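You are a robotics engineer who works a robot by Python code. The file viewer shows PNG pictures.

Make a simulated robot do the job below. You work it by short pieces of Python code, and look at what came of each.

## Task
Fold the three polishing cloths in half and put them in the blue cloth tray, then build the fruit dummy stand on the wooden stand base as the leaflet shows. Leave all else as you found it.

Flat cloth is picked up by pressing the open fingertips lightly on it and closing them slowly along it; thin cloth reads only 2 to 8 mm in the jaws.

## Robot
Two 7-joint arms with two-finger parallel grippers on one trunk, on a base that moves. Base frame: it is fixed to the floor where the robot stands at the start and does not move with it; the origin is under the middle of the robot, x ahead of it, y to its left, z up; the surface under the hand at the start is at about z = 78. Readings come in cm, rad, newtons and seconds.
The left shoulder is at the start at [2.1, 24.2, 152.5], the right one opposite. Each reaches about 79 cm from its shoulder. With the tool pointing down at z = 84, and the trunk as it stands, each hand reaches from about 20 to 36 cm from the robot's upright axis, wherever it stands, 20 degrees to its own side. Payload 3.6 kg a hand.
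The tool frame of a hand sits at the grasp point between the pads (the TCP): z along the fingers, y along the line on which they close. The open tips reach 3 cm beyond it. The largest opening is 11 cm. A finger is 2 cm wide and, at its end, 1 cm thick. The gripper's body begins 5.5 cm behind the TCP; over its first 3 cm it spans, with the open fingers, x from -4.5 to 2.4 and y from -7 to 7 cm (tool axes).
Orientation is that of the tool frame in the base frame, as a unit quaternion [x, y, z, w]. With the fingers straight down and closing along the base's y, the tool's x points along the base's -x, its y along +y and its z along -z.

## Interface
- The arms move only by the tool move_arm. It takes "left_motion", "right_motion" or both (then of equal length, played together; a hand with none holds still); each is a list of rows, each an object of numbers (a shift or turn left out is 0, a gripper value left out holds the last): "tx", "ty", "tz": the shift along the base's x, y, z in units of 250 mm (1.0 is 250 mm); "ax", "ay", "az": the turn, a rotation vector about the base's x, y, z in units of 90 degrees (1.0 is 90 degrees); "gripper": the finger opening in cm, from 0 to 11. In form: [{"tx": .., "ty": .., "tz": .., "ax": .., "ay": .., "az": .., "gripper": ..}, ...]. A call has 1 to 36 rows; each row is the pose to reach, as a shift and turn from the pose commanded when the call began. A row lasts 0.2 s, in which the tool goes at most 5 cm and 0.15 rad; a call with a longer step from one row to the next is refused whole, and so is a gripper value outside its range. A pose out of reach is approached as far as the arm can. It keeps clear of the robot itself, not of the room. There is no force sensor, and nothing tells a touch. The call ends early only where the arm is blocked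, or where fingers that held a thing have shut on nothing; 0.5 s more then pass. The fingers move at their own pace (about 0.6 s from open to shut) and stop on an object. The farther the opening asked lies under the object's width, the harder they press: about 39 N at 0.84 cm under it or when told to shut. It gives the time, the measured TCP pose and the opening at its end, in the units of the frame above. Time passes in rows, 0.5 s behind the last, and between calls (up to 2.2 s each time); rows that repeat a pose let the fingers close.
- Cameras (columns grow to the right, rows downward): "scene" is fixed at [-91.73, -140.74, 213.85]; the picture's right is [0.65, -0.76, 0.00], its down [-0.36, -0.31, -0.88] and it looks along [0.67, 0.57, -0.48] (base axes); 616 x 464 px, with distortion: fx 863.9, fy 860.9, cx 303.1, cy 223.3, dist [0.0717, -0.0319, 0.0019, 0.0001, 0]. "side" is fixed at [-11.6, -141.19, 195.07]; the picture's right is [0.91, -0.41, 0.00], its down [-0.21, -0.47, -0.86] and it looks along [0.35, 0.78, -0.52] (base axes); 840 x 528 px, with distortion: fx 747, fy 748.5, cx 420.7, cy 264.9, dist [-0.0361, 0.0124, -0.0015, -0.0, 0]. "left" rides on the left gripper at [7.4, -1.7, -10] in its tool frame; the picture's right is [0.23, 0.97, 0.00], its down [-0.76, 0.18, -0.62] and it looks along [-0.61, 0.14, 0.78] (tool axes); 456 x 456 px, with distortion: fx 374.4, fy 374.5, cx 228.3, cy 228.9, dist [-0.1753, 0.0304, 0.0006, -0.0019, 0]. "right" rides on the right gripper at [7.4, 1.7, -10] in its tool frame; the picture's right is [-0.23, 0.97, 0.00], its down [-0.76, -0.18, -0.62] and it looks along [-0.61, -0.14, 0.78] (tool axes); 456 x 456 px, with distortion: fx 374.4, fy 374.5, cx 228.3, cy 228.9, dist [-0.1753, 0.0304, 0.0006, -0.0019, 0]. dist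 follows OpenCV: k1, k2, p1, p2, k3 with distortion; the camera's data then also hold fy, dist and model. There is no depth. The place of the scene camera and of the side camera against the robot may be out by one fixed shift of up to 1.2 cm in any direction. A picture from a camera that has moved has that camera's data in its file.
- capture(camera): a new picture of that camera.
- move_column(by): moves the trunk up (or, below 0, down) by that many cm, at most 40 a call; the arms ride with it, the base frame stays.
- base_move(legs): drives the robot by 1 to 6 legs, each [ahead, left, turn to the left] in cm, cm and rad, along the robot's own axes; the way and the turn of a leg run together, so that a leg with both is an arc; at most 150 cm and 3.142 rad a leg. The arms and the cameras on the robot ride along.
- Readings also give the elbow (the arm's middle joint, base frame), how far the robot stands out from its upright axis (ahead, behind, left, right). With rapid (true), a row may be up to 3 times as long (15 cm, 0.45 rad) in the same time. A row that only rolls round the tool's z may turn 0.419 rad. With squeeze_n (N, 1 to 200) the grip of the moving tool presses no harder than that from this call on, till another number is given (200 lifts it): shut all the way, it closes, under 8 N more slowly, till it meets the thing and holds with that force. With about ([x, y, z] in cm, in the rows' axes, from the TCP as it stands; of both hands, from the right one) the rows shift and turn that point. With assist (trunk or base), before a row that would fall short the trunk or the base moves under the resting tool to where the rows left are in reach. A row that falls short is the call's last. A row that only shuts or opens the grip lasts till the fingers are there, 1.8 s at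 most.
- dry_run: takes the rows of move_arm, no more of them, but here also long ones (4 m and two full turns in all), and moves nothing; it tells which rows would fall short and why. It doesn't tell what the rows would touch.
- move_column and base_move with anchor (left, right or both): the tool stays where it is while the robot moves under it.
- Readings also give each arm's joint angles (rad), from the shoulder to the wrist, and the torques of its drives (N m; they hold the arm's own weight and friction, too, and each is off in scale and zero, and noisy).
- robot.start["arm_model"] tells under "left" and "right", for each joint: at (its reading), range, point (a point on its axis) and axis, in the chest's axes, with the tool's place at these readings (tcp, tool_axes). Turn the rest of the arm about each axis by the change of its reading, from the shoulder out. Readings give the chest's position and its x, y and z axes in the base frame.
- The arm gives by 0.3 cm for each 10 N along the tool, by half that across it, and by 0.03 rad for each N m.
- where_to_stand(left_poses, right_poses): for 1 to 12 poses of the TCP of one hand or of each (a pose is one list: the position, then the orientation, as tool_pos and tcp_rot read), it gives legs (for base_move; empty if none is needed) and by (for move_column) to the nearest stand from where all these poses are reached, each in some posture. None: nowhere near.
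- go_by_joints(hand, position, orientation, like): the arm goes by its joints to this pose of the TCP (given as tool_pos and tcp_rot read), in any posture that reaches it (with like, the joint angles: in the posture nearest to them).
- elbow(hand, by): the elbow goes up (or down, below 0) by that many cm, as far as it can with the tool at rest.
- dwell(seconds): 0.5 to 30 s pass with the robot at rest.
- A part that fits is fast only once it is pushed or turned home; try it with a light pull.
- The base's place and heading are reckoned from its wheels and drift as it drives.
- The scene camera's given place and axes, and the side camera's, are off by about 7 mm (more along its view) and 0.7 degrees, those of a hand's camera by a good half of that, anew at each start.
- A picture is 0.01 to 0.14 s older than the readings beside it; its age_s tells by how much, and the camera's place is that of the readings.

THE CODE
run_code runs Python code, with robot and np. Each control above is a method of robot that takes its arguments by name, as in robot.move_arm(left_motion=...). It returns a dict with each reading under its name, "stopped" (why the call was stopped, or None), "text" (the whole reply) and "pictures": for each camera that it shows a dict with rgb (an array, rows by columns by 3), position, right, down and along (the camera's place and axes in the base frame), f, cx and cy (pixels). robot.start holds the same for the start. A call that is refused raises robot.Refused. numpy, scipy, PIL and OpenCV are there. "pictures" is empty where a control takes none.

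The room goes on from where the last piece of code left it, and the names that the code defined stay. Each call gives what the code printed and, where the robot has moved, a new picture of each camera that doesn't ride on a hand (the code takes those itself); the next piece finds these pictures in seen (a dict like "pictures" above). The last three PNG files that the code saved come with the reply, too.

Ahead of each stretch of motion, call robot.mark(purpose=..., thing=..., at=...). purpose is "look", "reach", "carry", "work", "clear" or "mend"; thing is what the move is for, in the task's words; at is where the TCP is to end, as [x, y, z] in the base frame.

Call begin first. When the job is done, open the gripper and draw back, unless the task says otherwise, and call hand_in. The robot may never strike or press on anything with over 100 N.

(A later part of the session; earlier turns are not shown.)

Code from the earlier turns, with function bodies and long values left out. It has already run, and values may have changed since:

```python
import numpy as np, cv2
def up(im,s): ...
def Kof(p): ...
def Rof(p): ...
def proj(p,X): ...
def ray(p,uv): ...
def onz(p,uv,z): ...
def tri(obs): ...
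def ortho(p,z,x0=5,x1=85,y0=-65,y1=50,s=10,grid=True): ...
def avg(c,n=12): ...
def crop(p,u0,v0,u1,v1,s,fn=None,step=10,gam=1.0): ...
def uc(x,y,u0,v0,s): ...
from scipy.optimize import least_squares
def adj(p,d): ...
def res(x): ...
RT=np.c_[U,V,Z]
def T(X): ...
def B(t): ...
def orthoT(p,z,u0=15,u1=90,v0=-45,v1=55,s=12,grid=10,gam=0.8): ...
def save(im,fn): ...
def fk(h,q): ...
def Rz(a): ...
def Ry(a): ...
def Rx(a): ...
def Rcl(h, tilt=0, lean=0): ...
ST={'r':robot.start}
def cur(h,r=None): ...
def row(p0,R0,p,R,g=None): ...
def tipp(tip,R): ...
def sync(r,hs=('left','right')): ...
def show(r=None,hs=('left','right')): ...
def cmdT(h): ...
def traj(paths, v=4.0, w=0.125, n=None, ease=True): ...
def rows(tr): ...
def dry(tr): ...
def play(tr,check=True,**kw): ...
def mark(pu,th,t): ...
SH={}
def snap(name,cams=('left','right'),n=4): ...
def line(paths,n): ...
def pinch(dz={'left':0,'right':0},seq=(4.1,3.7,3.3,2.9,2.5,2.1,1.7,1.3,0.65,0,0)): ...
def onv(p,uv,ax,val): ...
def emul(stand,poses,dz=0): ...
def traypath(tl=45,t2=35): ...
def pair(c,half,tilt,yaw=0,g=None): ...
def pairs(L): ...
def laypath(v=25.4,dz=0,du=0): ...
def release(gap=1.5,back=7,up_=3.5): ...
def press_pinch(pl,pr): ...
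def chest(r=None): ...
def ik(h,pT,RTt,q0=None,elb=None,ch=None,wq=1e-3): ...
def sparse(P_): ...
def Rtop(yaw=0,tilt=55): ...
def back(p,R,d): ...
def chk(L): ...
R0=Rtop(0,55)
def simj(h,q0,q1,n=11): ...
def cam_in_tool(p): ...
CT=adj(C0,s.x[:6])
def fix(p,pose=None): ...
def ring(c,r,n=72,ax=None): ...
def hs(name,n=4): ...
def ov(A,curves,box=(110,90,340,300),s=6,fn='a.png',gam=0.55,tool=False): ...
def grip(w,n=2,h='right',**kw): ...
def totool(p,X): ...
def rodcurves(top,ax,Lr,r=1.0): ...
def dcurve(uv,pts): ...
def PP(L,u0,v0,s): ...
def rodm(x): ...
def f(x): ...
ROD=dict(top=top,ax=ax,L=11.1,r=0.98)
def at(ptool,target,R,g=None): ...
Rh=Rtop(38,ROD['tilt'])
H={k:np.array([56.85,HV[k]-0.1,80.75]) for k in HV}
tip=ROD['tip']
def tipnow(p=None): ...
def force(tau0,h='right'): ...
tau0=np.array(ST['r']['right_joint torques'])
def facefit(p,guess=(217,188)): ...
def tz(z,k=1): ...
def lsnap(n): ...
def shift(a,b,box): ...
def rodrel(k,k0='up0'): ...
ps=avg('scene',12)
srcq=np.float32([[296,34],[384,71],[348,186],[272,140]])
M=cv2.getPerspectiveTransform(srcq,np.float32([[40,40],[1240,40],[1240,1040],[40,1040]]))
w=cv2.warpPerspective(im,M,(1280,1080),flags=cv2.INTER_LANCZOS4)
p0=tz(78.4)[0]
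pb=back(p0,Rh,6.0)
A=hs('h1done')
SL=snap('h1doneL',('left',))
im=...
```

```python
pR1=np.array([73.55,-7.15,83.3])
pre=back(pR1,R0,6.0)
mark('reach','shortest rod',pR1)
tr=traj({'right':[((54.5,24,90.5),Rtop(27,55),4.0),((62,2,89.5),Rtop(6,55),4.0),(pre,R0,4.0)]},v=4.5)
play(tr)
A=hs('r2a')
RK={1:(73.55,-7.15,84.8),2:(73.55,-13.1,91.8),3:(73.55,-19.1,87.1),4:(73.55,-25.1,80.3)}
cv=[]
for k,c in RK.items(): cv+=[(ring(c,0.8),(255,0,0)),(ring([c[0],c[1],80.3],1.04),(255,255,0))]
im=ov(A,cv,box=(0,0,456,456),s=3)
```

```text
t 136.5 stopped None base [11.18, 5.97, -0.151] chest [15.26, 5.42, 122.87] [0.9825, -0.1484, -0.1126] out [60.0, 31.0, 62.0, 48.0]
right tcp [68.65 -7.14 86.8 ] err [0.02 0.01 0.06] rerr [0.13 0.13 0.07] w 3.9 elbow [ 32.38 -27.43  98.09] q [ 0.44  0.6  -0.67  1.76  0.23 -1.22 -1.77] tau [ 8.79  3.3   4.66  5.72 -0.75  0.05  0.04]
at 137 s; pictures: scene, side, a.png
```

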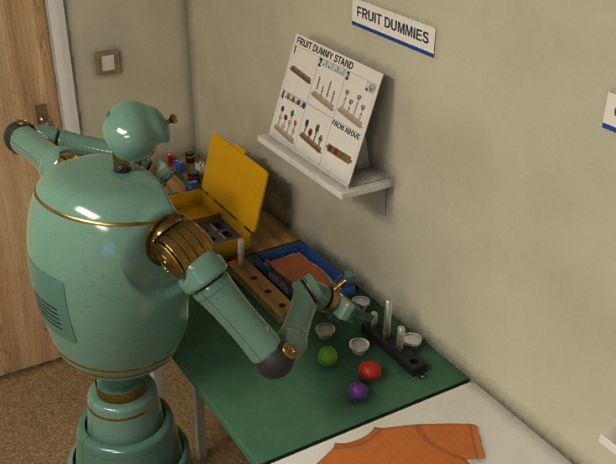

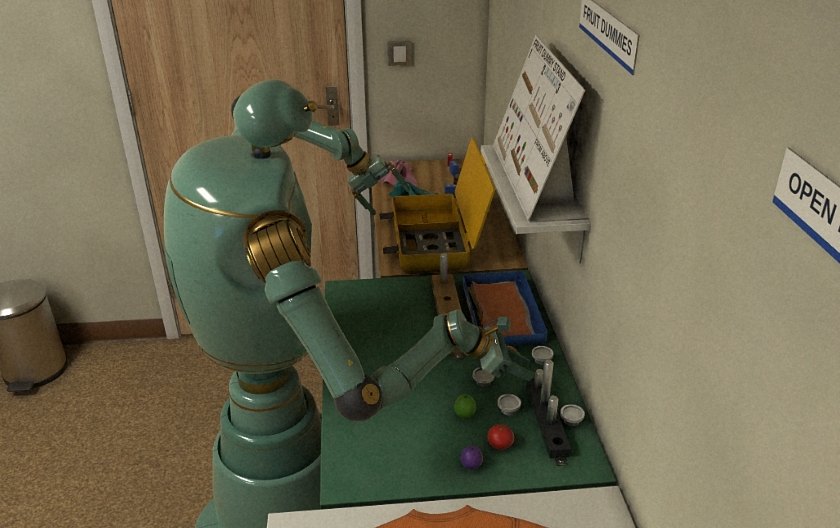

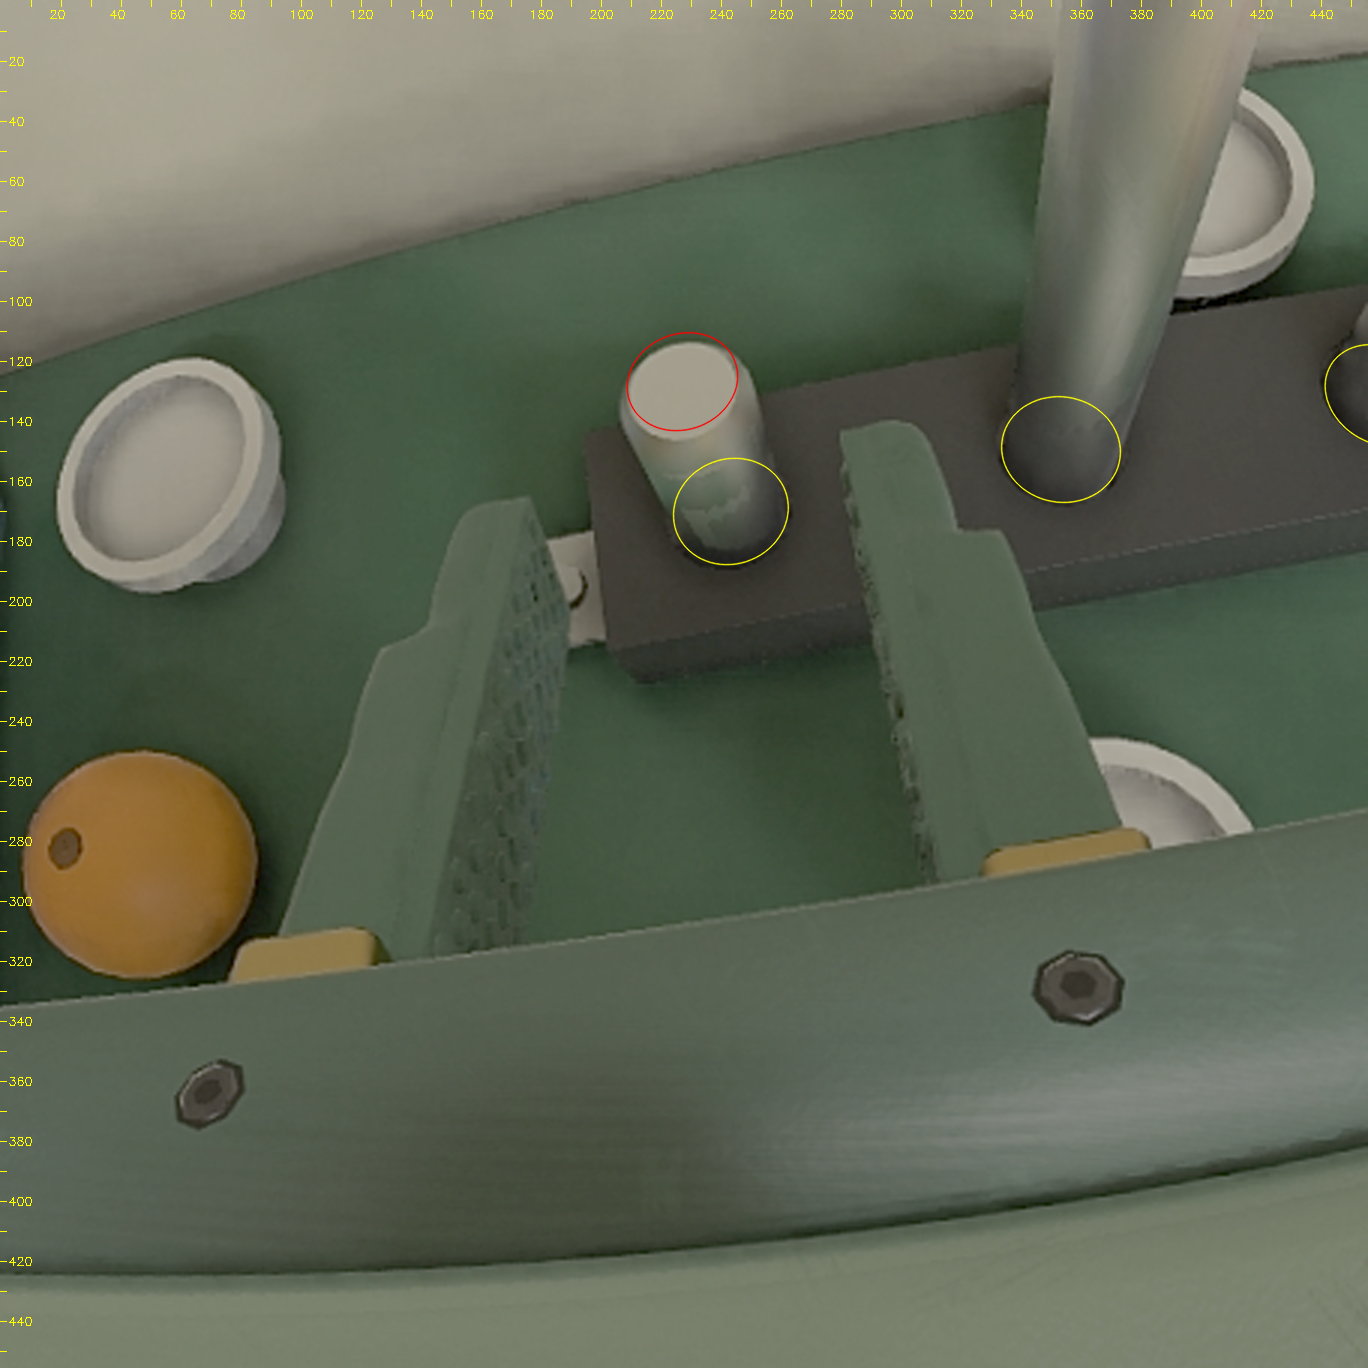

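```python
def edgepts(A,curve,hw=4,sign=0,gam=0.6,ch=None):
    # refine points of a projected curve to the strongest gradient along the normal
    from scipy.ndimage import map_coordinates,gaussian_filter
    g=(A['rgb'].astype(float)/255)**gam
    g=np.stack([gaussian_filter(g[...,i],0.6) for i in range(3)],-1)
    uv=curve; t=np.gradient(uv,axis=0); t/=np.linalg.norm(t,axis=1)[:,None]; n=np.c_[t[:,1],-t[:,0]]
    s=np.arange(-hw,hw+.01,0.1); out=[];st=[]
    for p,nn in zip(uv,n):
        q=p+s[:,None]*nn; pr=np.stack([map_coordinates(g[...,i],[q[:,1],q[:,0]],order=3,mode='nearest') for i in range(3)],-1)
        d=np.linalg.norm(np.gradient(pr,axis=0),axis=1); i=np.argmax(d); out.append(q[i]); st.append(d[i]*10)
    return np.array(out),np.array(st)
def rodsil(A,c,z0,z1,r=0.985,n=12):
    cam=T(A['position']); d=cam[:2]-np.array(c[:2]); D_=np.linalg.norm(d); d/=D_; nn=np.array([-d[1],d[0]]); o=[]
    for s_ in (1,-1):
        e=np.array(c[:2])+r*(d*r/D_+s_*nn*np.sqrt(1-(r/D_)**2)); o.append(np.array([[e[0],e[1],z] for z in np.linspace(z0,z1,n)]))
    return o
def rodov(A,c,zb,box,s=7,fn='a.png'):
    return ov(A,[(ring(c,0.79),(255,0,0)),(ring([c[0],c[1],zb],1.04),(255,255,0))]+[(x,(255,0,255)) for x in rodsil(A,c,zb,c[2]-0.35)],box=box,s=s,fn=fn)
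fx,fy,fr=facefit(A,(226,129)); print(fx,fy,fr)
for z in (84.4,84.6,84.8): print(z,T(onz(A,np.array([fx,fy]),z)))
c=T(onz(A,np.array([fx,fy]),84.7)); im=rodov(A,c,80.3,(180,95,290,205),s=9)
```

```text
227.15192743764172 130.06349206349208 16.755575776860173
84.4 [73.62 -7.09 84.4 ]
84.6 [73.49 -7.12 84.6 ]
84.8 [73.37 -7.14 84.8 ]
at 137 s; pictures: a.png
```

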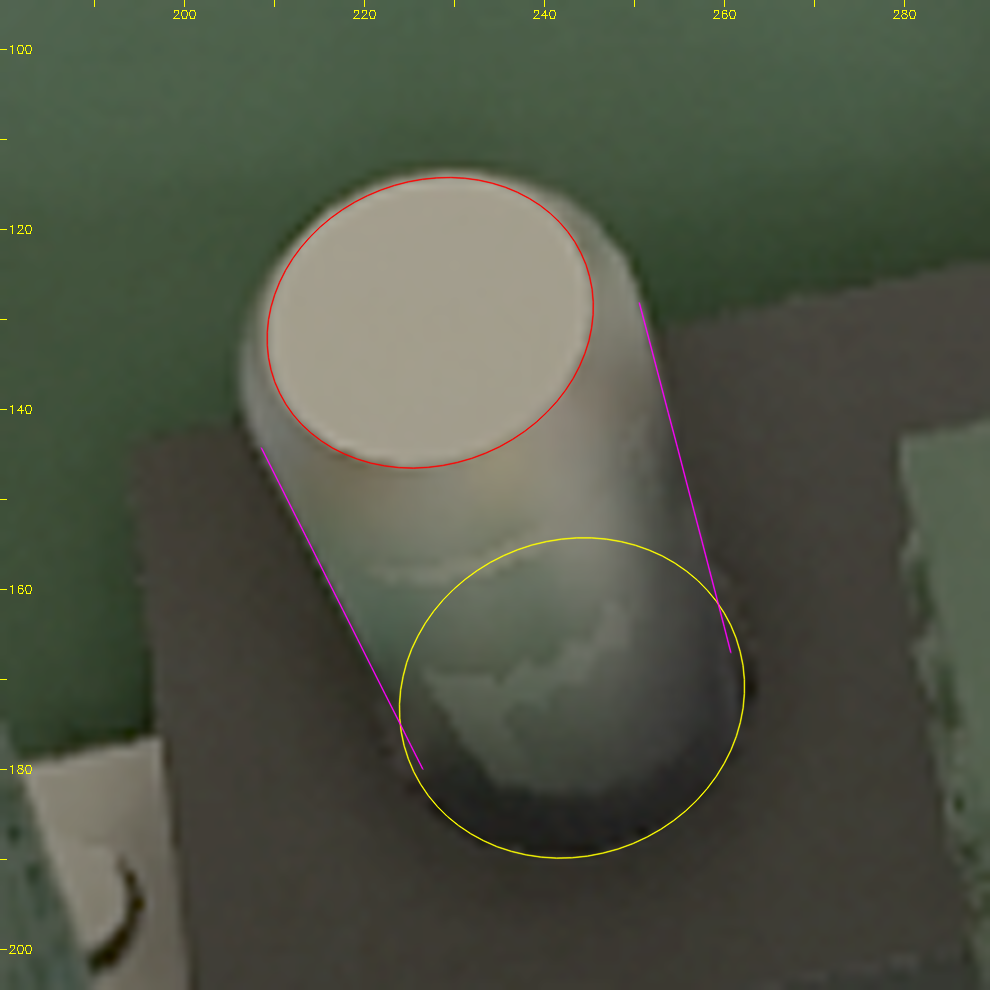

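```python
cR=c.copy(); pg=np.array([cR[0],cR[1],83.6])
mark('reach','shortest rod',pg)
play(traj({'right':[(pg,R0,4.0)]}))
grip(0.0,1)
A=hs('r2b'); print(facefit(A,(222,205)))
def setrod(topz,tipz=78.55):
    global ROD,tip
    t,R=cur('right'); t=T(t); R=RT.T@R
    ax=R.T@np.array([0,0,1.]); ax[1]=0; ax/=np.linalg.norm(ax)
    ROD={'top':ax*(topz-t[2]),'ax':ax,'L':topz-tipz}; tip=ROD['top']-ax*ROD['L']; ROD['tip']=tip
setrod(84.7); print(ROD)
im=ov(A,rodcurves(ROD['top'],ROD['ax'],ROD['L'],0.985),box=(150,140,330,320),s=6,tool=True)
```

```text
t 137.7 stopped None base [11.18, 5.97, -0.151] chest [15.27, 5.42, 122.87] [0.9825, -0.1485, -0.1127] out [64.0, 31.0, 62.0, 46.0]
right tcp [73.47 -7.12 83.64] err [0.04 0.01 0.04] rerr [0.04 0.06 0.  ] w 3.9 elbow [ 35.29 -24.84  98.59] q [ 0.56  0.53 -0.73  1.47  0.17 -1.02 -1.82] tau [10.61  3.54  4.66  5.77 -0.6   0.17 -0.02]
t 138.3 stopped None base [11.18, 5.97, -0.151] chest [15.27, 5.42, 122.87] [0.9825, -0.1484, -0.1126] out [64.0, 31.0, 62.0, 46.0]
right tcp [73.45 -7.16 83.62] err [ 0.02 -0.03  0.02] rerr [0.04 0.06 0.  ] w 1.88 elbow [ 35.29 -24.84  98.59] q [ 0.56  0.53 -0.73  1.47  0.17 -1.02 -1.82] tau [10.26  3.86  4.63  5.31 -0.55  0.07  0.02]
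(np.float64(226.9014308426073), np.float64(208.38155802861687), np.float64(24.508177313476683))
{'top': array([ 0.88,  0.  , -0.62]), 'ax': array([ 0.82,  0.  , -0.57]), 'L': 6.150000000000006, 'tip': array([-4.15,  0.  ,  2.91])}
at 138 s; pictures: scene, side, a.png
```

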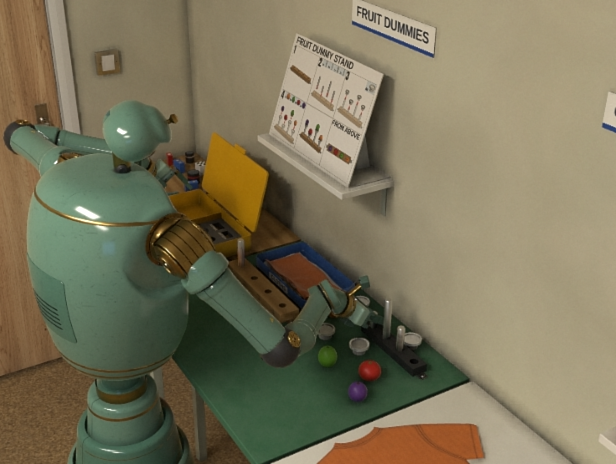

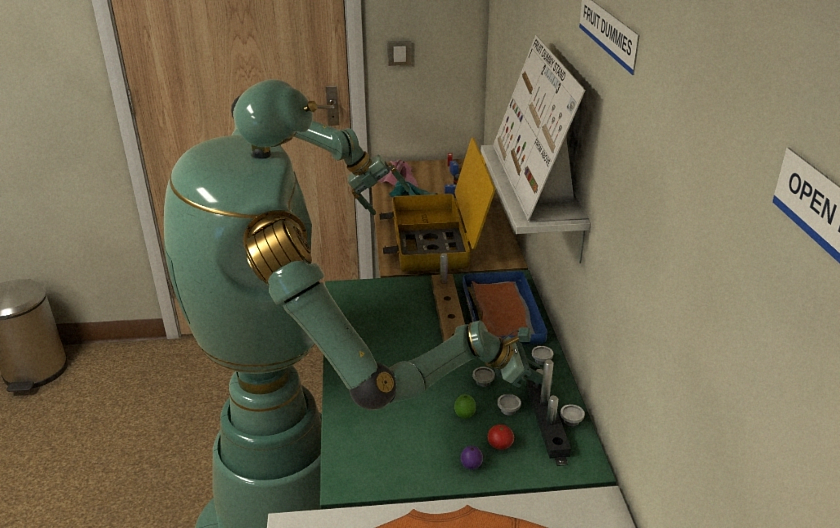

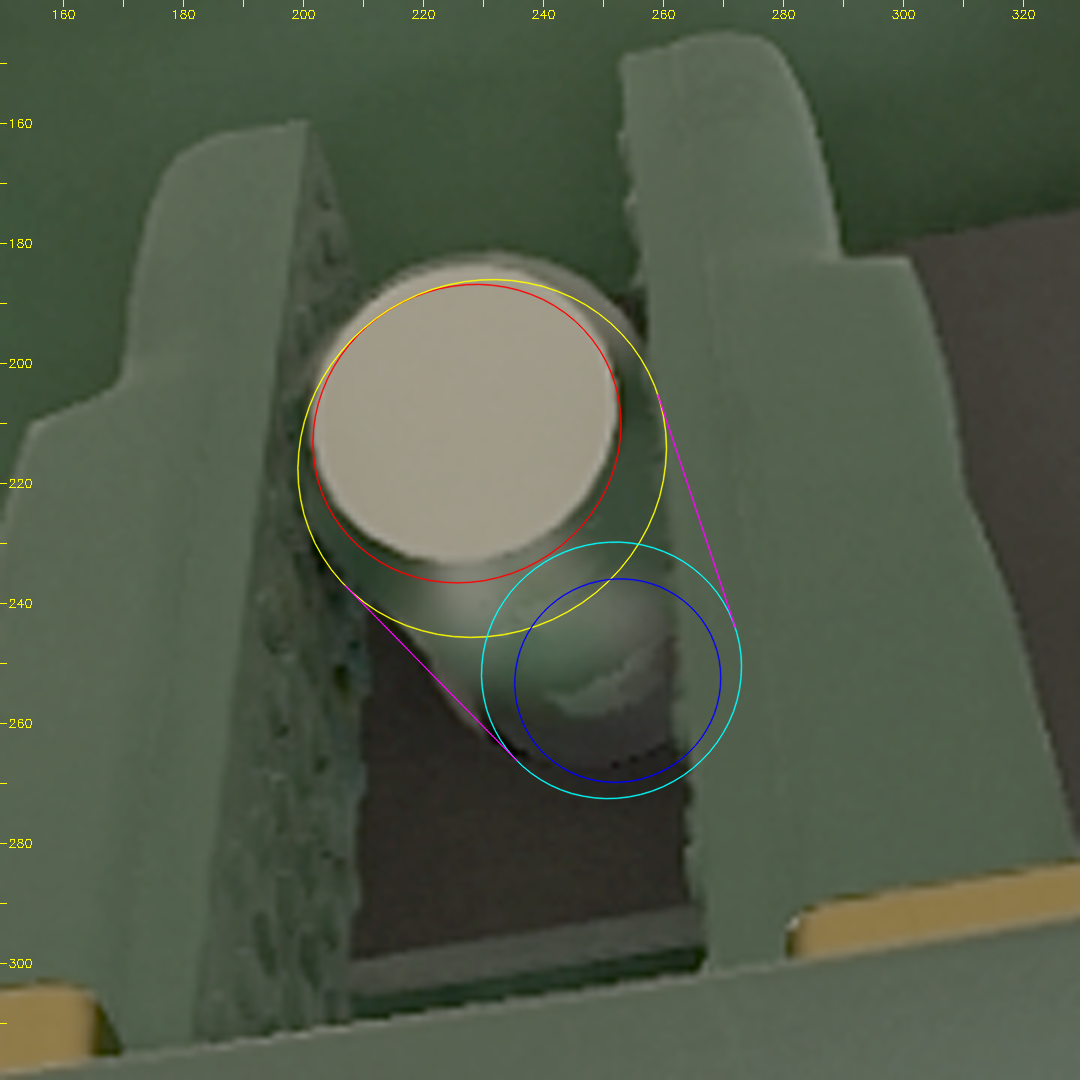

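```python
def rodfromface(A,guess,L,rface=0.79,h=None):
    # top-face centre in the tool frame: ray through the face centre meets the plane y=0 / given height along the axis
    fx,fy,fr=facefit(A,guess); d=ray(CT,np.array([fx,fy]))[0]; ax=ROD['ax']
    t=(h-CT['position']@ax)/(d@ax); top=CT['position']+t*d
    return top,fr
top,fr=rodfromface(A,(226,208),6.0,h=84.55-83.62); print(top,fr)
ROD['top']=top; ROD['L']=6.0; tip=top-6.0*ROD['ax']; tip[1]=0; print(tip)
Rh=Rtop(10,55)
p,_=cmdT('right')
hv=tz(81.35,2)[0]
mark('carry','shortest rod',tz(78.5,2)[0])
tr=traj({'right':[(p+[0,0,2.4],R0,0.0),(p+[-1.0,0.8,5.6],R0,0.0),((66,6,91.0),Rtop(3,55),0.0),((58.5,23,89.5),Rtop(9,55),0.0),(hv+[0,-0.6,1.3],Rh,0.0),(hv,Rh,0.0)]},v=4.0)
play(tr)
A=hs('r2c'); print(facefit(A,(222,205)),tipnow())
def hov(A,k,box=(140,130,340,330),s=6):
    t,R=A['tool']; cv=[(T((R@c_.T).T+t),col) for c_,col in rodcurves(ROD['top'],ROD['ax'],ROD['L'],0.985)]
    cv+=[(ring(H[j],1.04),(0,255,0)) for j in H]
    cv+=[(np.array([[u_,v_,80.75] for v_ in np.linspace(9,42.5,40)]),(255,255,255)) for u_ in (54,60)]
    return ov(A,cv,box=box,s=s)
im=hov(A,2,(0,0,456,456),3)
SL=snap('r2cL',('left',)); save(crop(SL['left'],140,190,280,330,7,gam=0.7),'b.png')
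```

```text
[ 0.85 -0.01 -0.41] 24.508177313476683
[-4.06  0.    3.03]
t 141.5 stopped None base [11.18, 5.97, -0.151] chest [15.28, 5.44, 122.89] [0.9825, -0.1485, -0.1126] out [54.0, 31.0, 62.0, 31.0]
right tcp [56.87 29.92 86.48] err [-0.01  0.1   0.06] rerr [ 0.18 -0.14  0.08] w 1.88 elbow [33.53 -0.74 98.09] q [ 0.67 -0.24 -1.15  1.2  -0.05 -1.51 -1.43] tau [ 9.3  -8.06  2.67  6.48 -0.82 -0.03 -0.01]
(np.float64(227.168085106383), np.float64(208.6313829787234), np.float64(24.462677409178383)) [57.03 29.97 81.41]
at 142 s; pictures: scene, side, a.png, b.png
```

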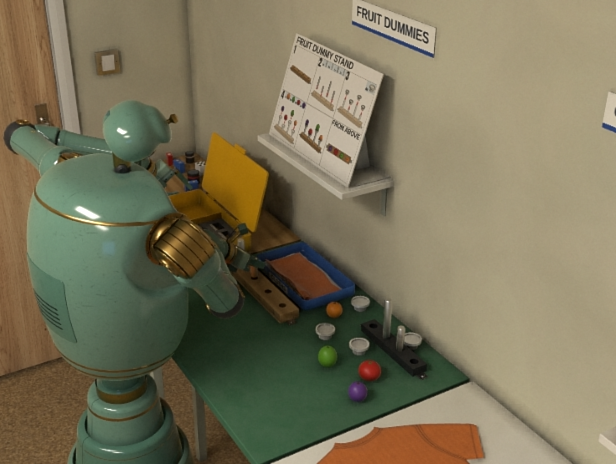

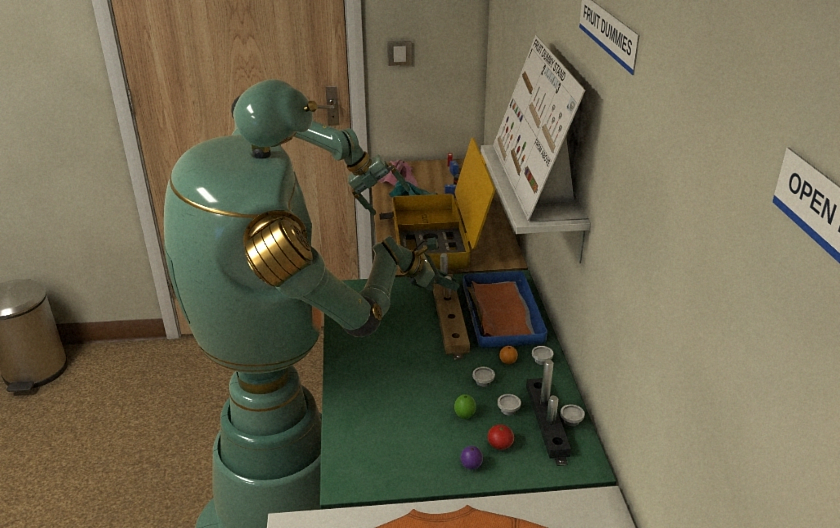

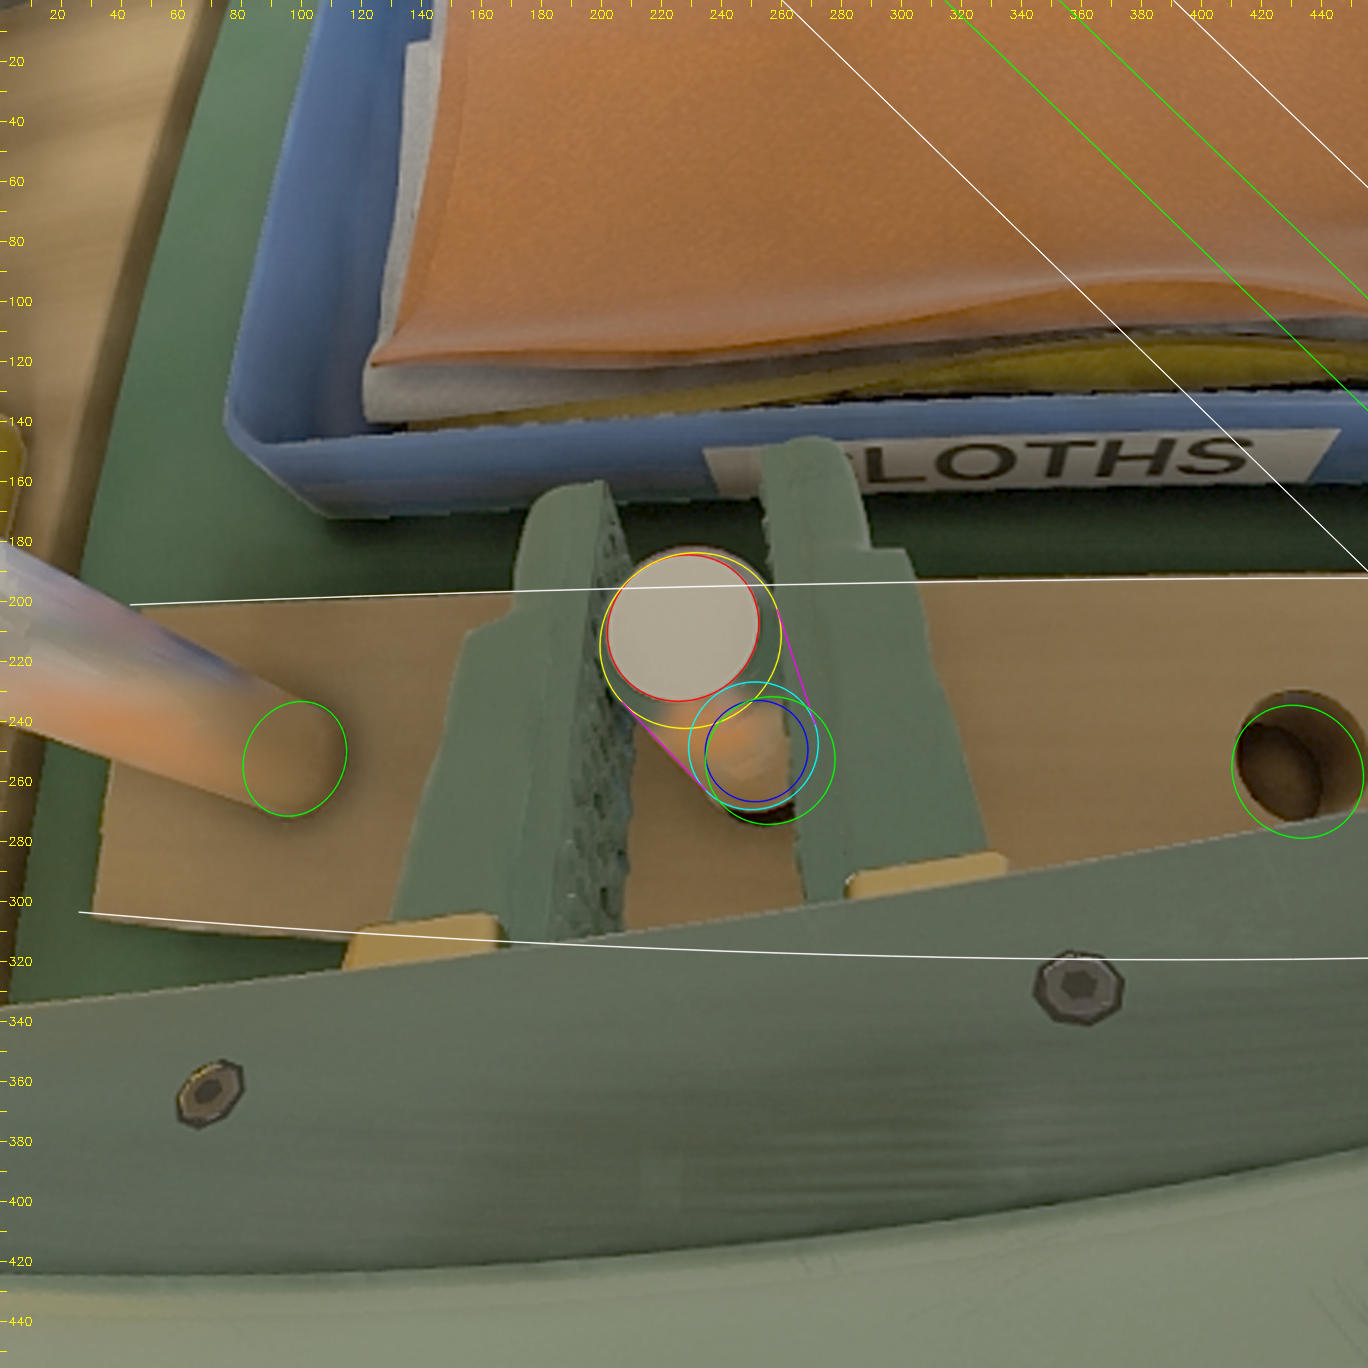

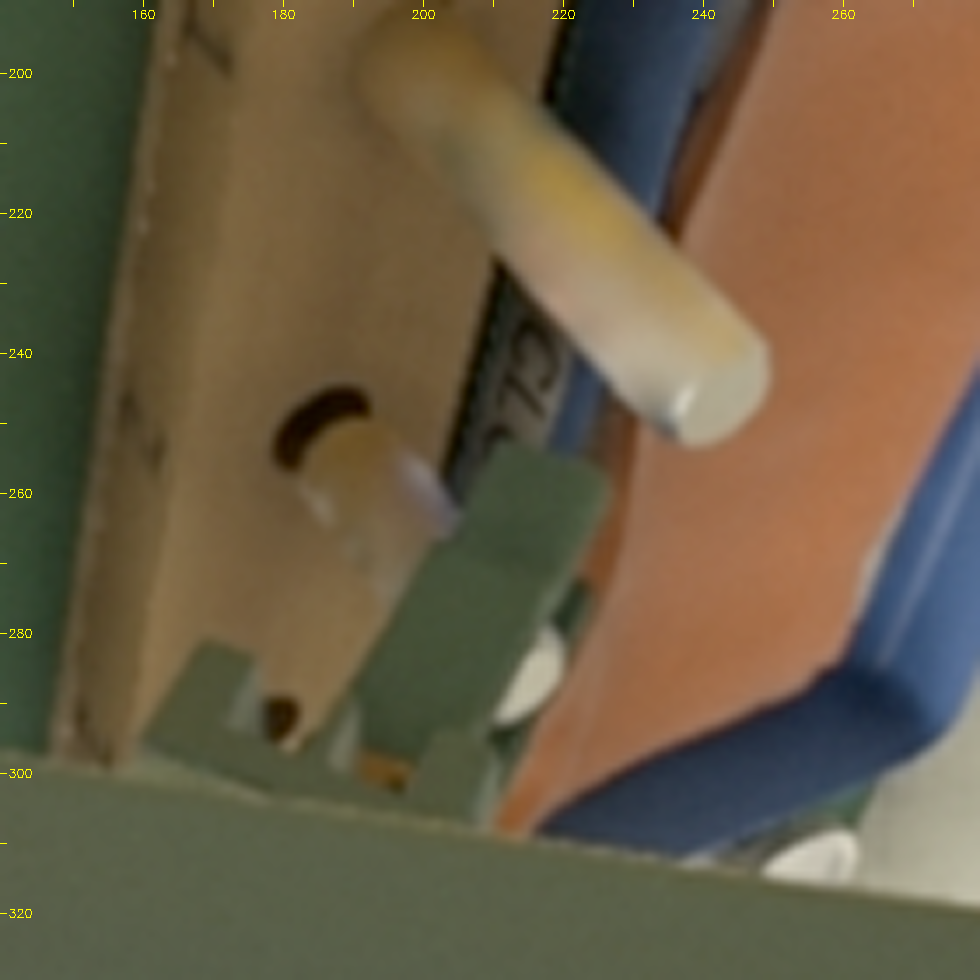

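```python
def circfit(A,c0,r,a0=0,a1=360,hw=4,n=40,fitr=False,it=2,minst=0):
    c=np.array(c0,float)
    for _ in range(it):
        a=np.radians(np.linspace(a0,a1,n)); P3=c+r*np.c_[np.cos(a),np.sin(a),0*a]
        e,st=edgepts(A,proj(A,B(P3)),hw); X=T(onz(A,e,c[2])); k=st>minst
        f=lambda x: np.linalg.norm(X[k,:2]-x[:2],axis=1)-(x[2] if fitr else r)
        s=least_squares(f,[c[0],c[1],r],loss='soft_l1',f_scale=0.02); c[:2]=s.x[:2]
        if fitr: r=s.x[2]
        hw=max(2,hw*0.6)
    return c,r,np.median(np.abs(s.fun))
c3,r3,e3=circfit(A,[57.05,21.5,80.75],1.04,-80,110,hw=3,fitr=True); print(c3,r3,e3)
c3b=circfit(A,[57.05,21.5,80.75],1.04,-80,110,hw=3); print(c3b)
H[3]=c3b[0]
im1=hov(A,2,(215,215,295,295),9); im2=hov(A,2,(376,215,456,295),9); save(np.hstack([im1,im2]),'a.png')
```

```text
[57.08 21.52 80.75] 1.060042759000902 0.004930722198840165
(array([57.1 , 21.52, 80.75]), 1.04, np.float64(0.007002155657515496))
at 142 s; pictures: a.png
```

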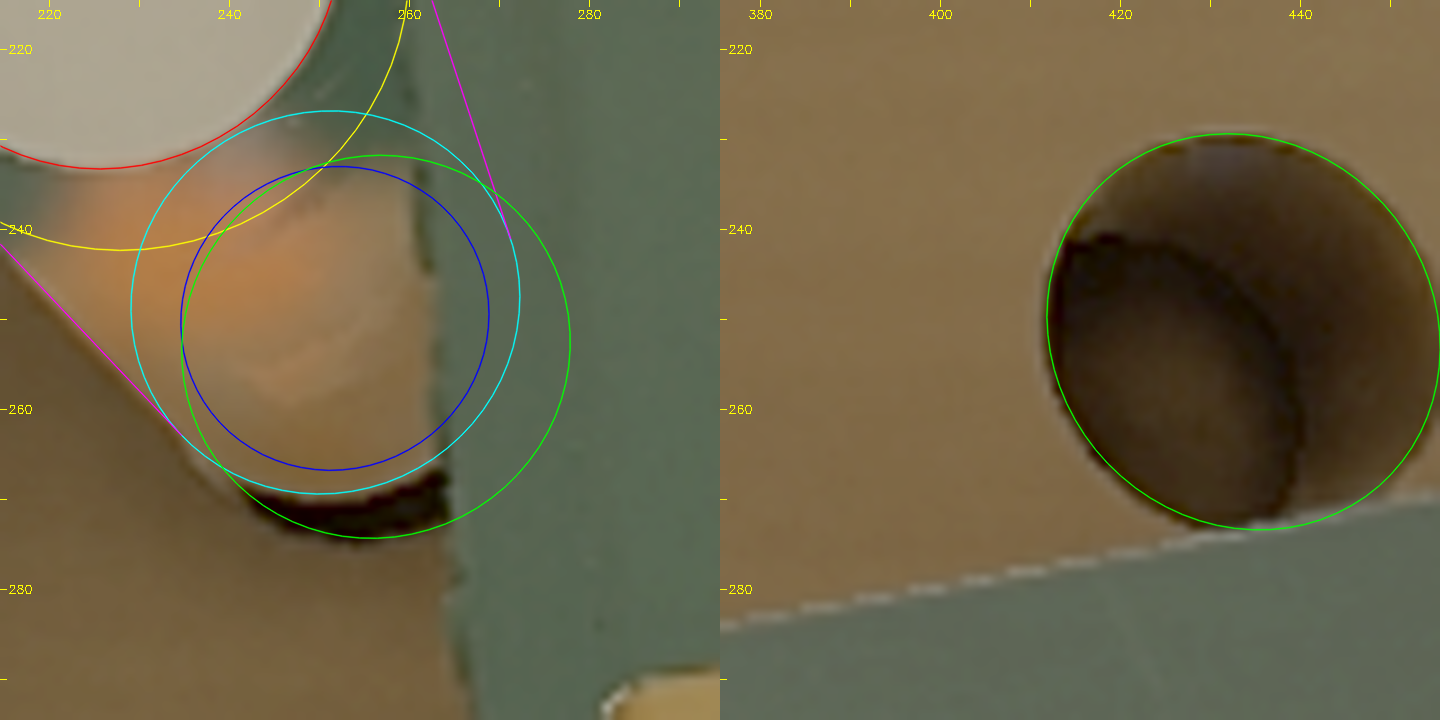

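```python
tau0=np.array(ST['r']['right_joint torques'])
play({'right':[tz(z,2) for z in (81.0,80.5,79.9,79.2,78.6,78.1,77.9)]},check=False)
print(tipnow(),force(tau0)); A=hs('r2d'); print(facefit(A,(222,205)))
im=hov(A,2,(0,130,456,330),3)
```

```text
t 143.2 stopped None base [11.18, 5.96, -0.151] chest [15.15, 5.42, 122.92] [0.9826, -0.1486, -0.1114] out [54.0, 31.0, 62.0, 31.0]
right tcp [56.9  29.88 83.63] err [0.02 0.06 0.66] rerr [ 0.03 -0.34 -0.03] w 1.88 elbow [33.4  -0.36 98.18] q [ 0.67 -0.25 -1.19  1.08 -0.1  -1.43 -1.38] tau [ 3.2  -5.32  1.24  1.92  1.61  0.53  0.06]
[57.08 29.91 78.56] [  1.69   4.44 -15.95]
(np.float64(227.01010638297873), np.float64(208.6505319148936), np.float64(24.462677409178383))
at 143 s; pictures: scene, side, a.png
```

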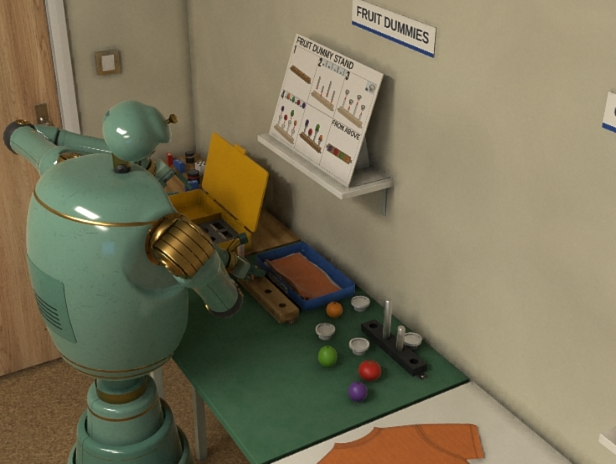

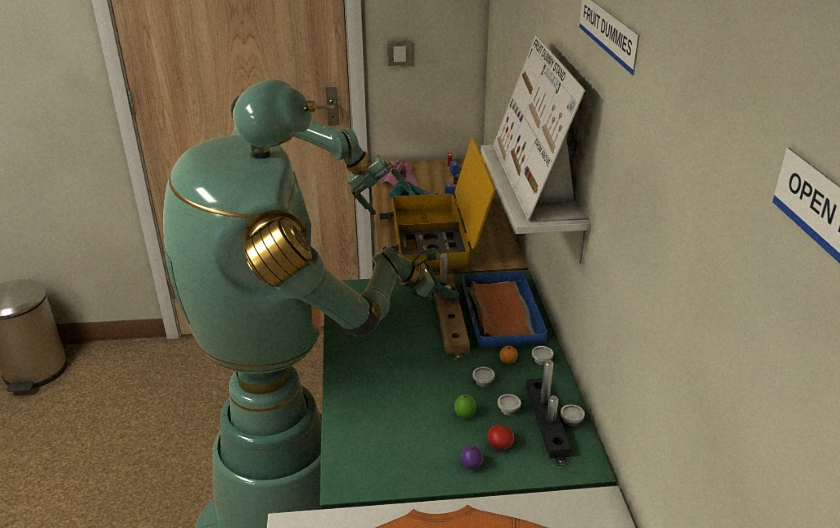

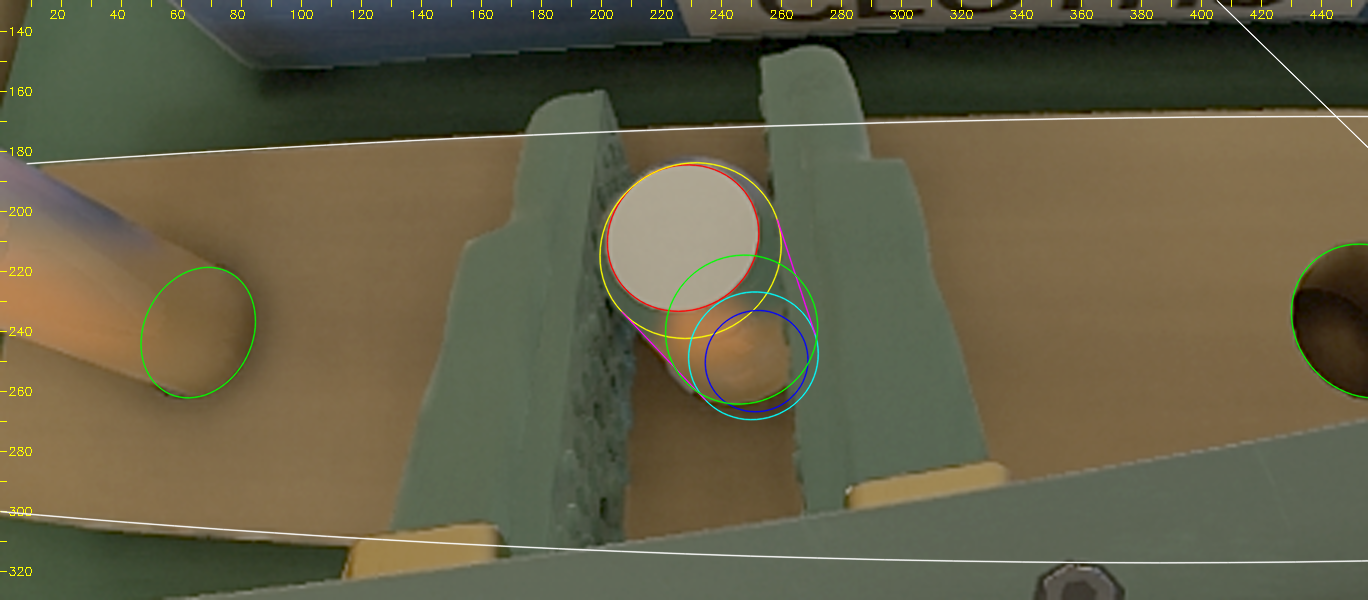

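```python
def letgo(k,thing,d=5.0,w=4.0,zrel=78.5):
    p0=tz(zrel,k)[0]; pb=back(p0,Rh,d)
    mark('clear',thing,pb)
    play({'right':[(p0,Rh,0.0),(p0,Rh,w),(p0,Rh,w),(p0,Rh,w)]+[(back(p0,Rh,d*f),Rh,w) for f in (0.2,0.6,1.0)]},check=False)
letgo(2,'rod in hole 2')
A=hs('h2done'); im=hov(A,2,(0,0,456,456),2); save(im,'b.png')
pR=np.array([73.55,-13.1,89.3]); pre=back(pR,R0,6.0)
mark('reach','longest rod',pR)
play(traj({'right':[((54.0,20,89.5),Rtop(8,55),4.0),((62,-4,92.5),Rtop(2,55),4.0),(pre,R0,4.0)]},v=4.5))
A=hs('r3a')
fx,fy,fr=facefit(A,(222,108)); print(fx,fy,fr)
for z in (91.5,91.7,91.9): print(z,T(onz(A,np.array([fx,fy]),z)))
c=T(onz(A,np.array([fx,fy]),91.7)); im=rodov(A,c,80.3,(0,0,456,456),s=3)
```

```text
t 145.2 stopped None base [11.18, 5.97, -0.151] chest [15.24, 5.43, 122.89] [0.9825, -0.1484, -0.1124] out [50.0, 31.0, 62.0, 30.0]
right tcp [52.78 29.11 86.46] err [-0.06  0.    0.02] rerr [ 0.16 -0.05  0.08] w 3.98 elbow [32.2  -2.15 96.6 ] q [ 0.6  -0.2  -1.22  1.34 -0.02 -1.65 -1.36] tau [ 8.94 -8.79  2.72  5.96 -0.93 -0.11  0.07]
t 148.1 stopped None base [11.18, 5.97, -0.151] chest [15.28, 5.4, 122.83] [0.9824, -0.1484, -0.1131] out [59.0, 31.0, 62.0, 55.0]
right tcp [ 68.68 -13.08  92.77] err [0.05 0.02 0.03] rerr [-0.01  0.05 -0.15] w 3.98 elbow [ 33.46 -34.35 104.49] q [ 0.54  0.9  -0.74  1.93  0.46 -1.26 -1.67] tau [ 8.91  6.24  5.86  4.42 -0.81 -0.02  0.06]
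225.268271711092 110.53224419604472 19.24043652393959
91.5 [ 73.89 -13.24  91.5 ]
91.7 [ 73.75 -13.26  91.7 ]
91.9 [ 73.61 -13.28  91.9 ]
at 148 s; pictures: scene, side, b.png, a.png
```

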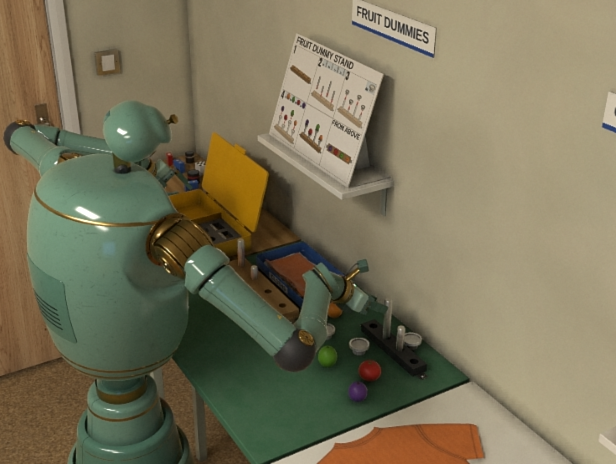

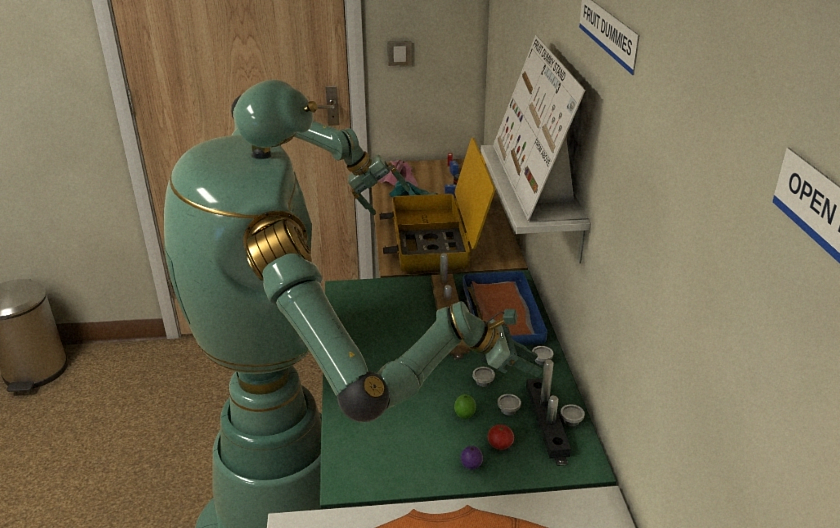

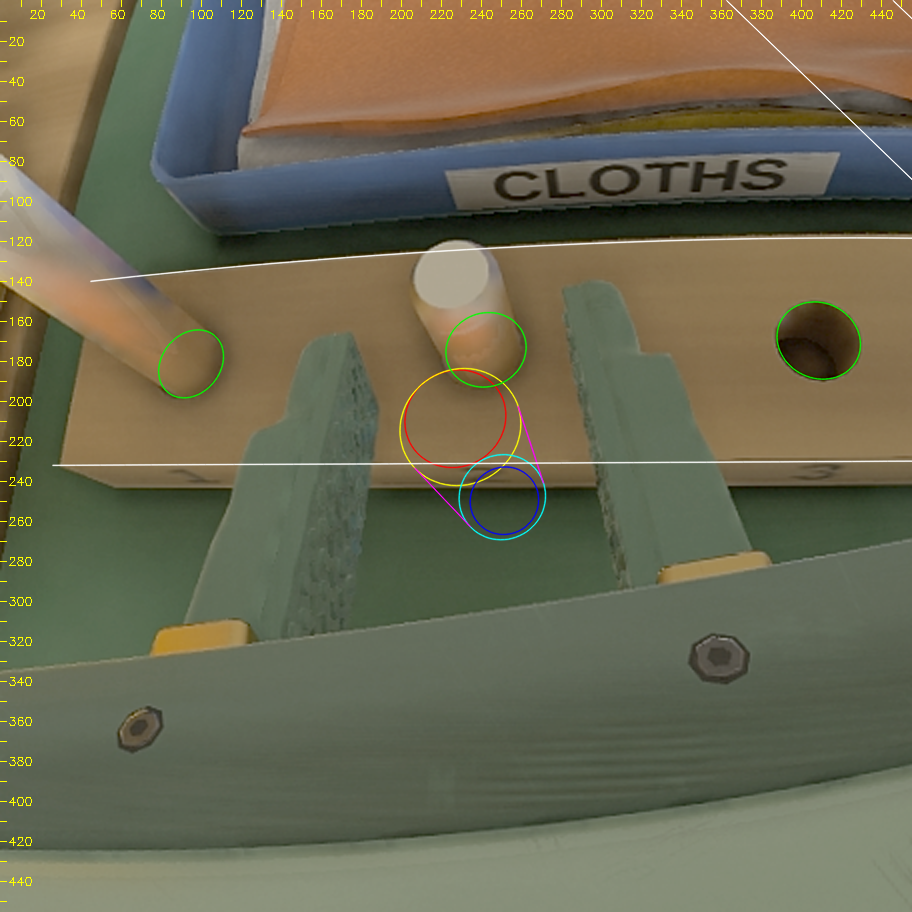

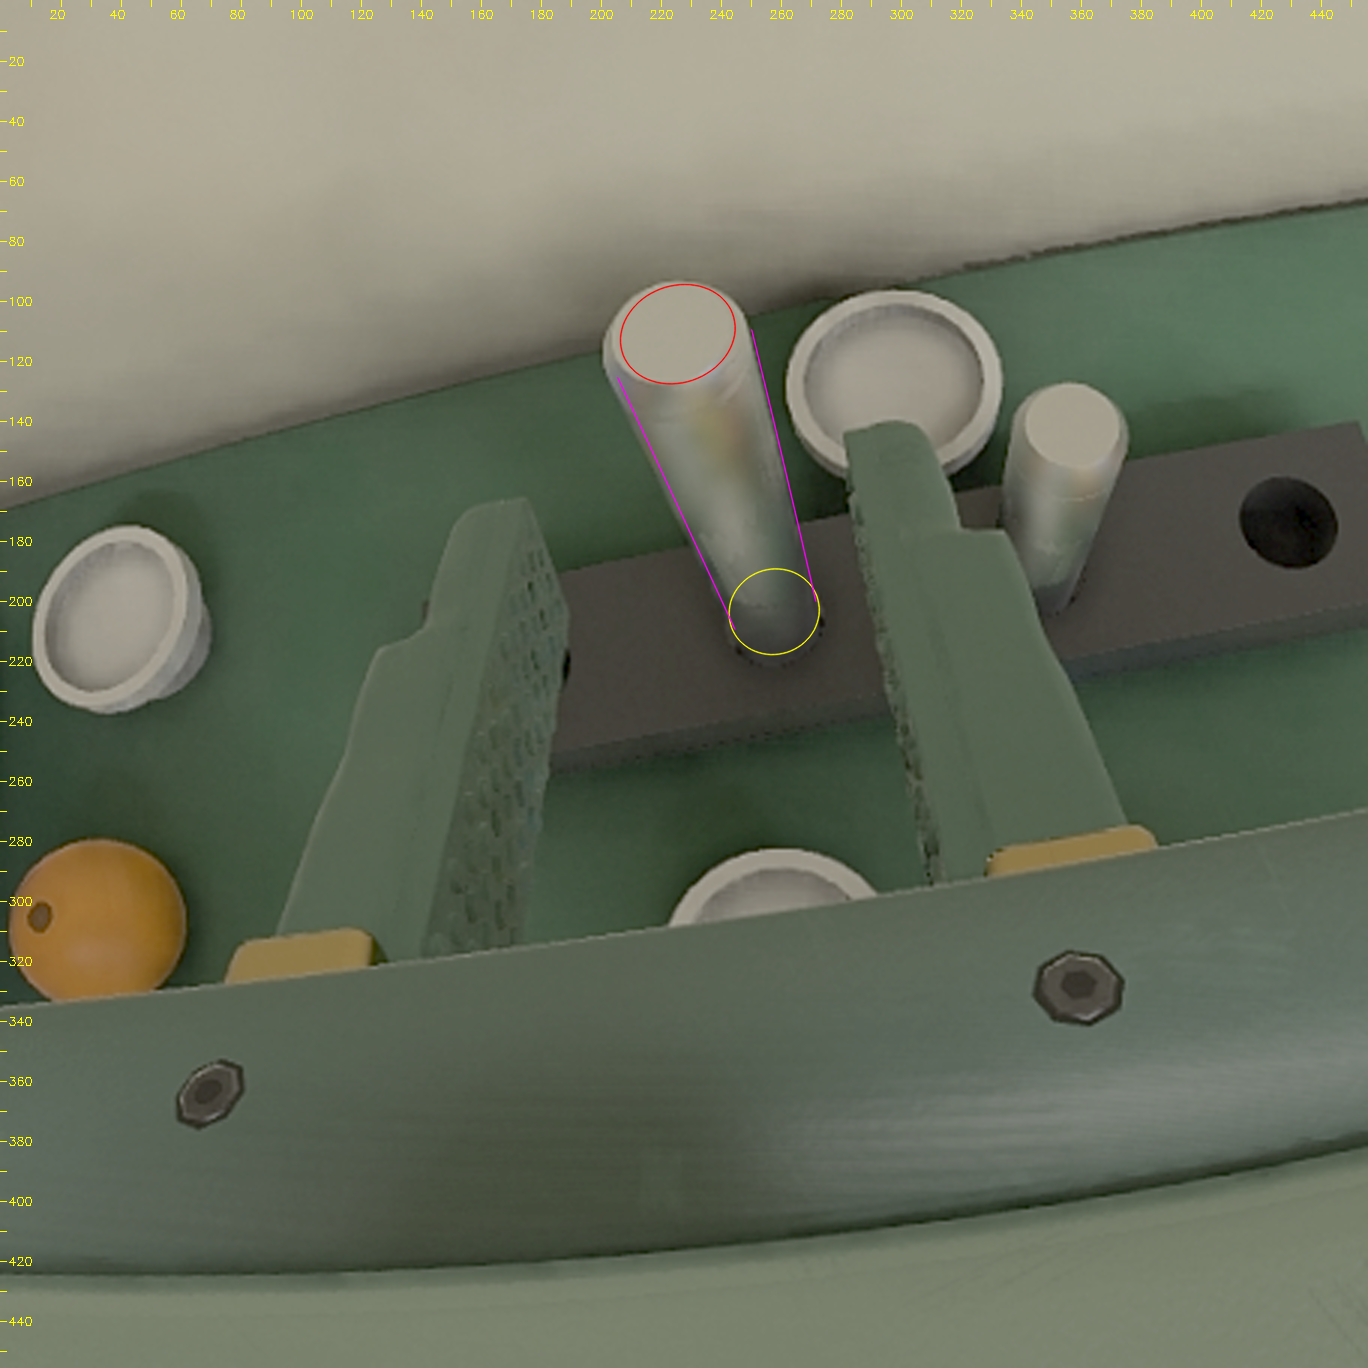

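```python
c=T(onz(A,np.array([fx,fy]),92.1)); print(c); rodov(A,c,80.3,(180,80,300,230),s=6,fn='b.png')
print(circfit(A,[73.55,-25.1,80.3],1.04,hw=4))
pg=np.array([c[0],c[1],89.7])
mark('reach','longest rod',pg)
play(traj({'right':[(pg,R0,4.0)]}))
grip(0.0,1)
A=hs('r3b'); setrod(92.1)
top,fr=rodfromface(A,(217,188),0,h=ROD['top']@ROD['ax']); print(top,ROD['top'],fr)
im=ov(A,rodcurves(ROD['top'],ROD['ax'],ROD['L'],0.985),box=(150,140,330,320),s=6,tool=True)
```

```text
[ 73.47 -13.3   92.1 ]
(array([ 73.67, -25.2 ,  80.3 ]), 1.04, np.float64(0.08580421615221479))
t 149.4 stopped None base [11.18, 5.97, -0.151] chest [15.28, 5.41, 122.83] [0.9824, -0.1484, -0.1131] out [63.0, 31.0, 62.0, 53.0]
right tcp [ 73.41 -13.21  89.69] err [-0.06  0.1  -0.01] rerr [ 0.01 -0.05 -0.14] w 3.98 elbow [ 35.73 -31.69 103.5 ] q [ 0.63  0.8  -0.79  1.67  0.4  -1.08 -1.77] tau [10.82  5.67  5.9   3.99 -0.72  0.01  0.03]
t 150.1 stopped None base [11.18, 5.97, -0.151] chest [15.26, 5.42, 122.84] [0.9825, -0.1484, -0.1129] out [63.0, 31.0, 62.0, 53.0]
right tcp [ 73.44 -13.27  89.77] err [-0.04  0.03  0.07] rerr [-0.06  0.04 -0.05] w 1.91 elbow [ 35.71 -31.68 103.6 ] q [ 0.63  0.8  -0.79  1.67  0.4  -1.08 -1.77] tau [10.36  5.15  5.63  4.07 -0.44  0.03 -0.03]
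[ 1.98  0.05 -1.23] [ 1.91  0.   -1.34] 27.965825400899107
at 150 s; pictures: scene, side, b.png, a.png
```

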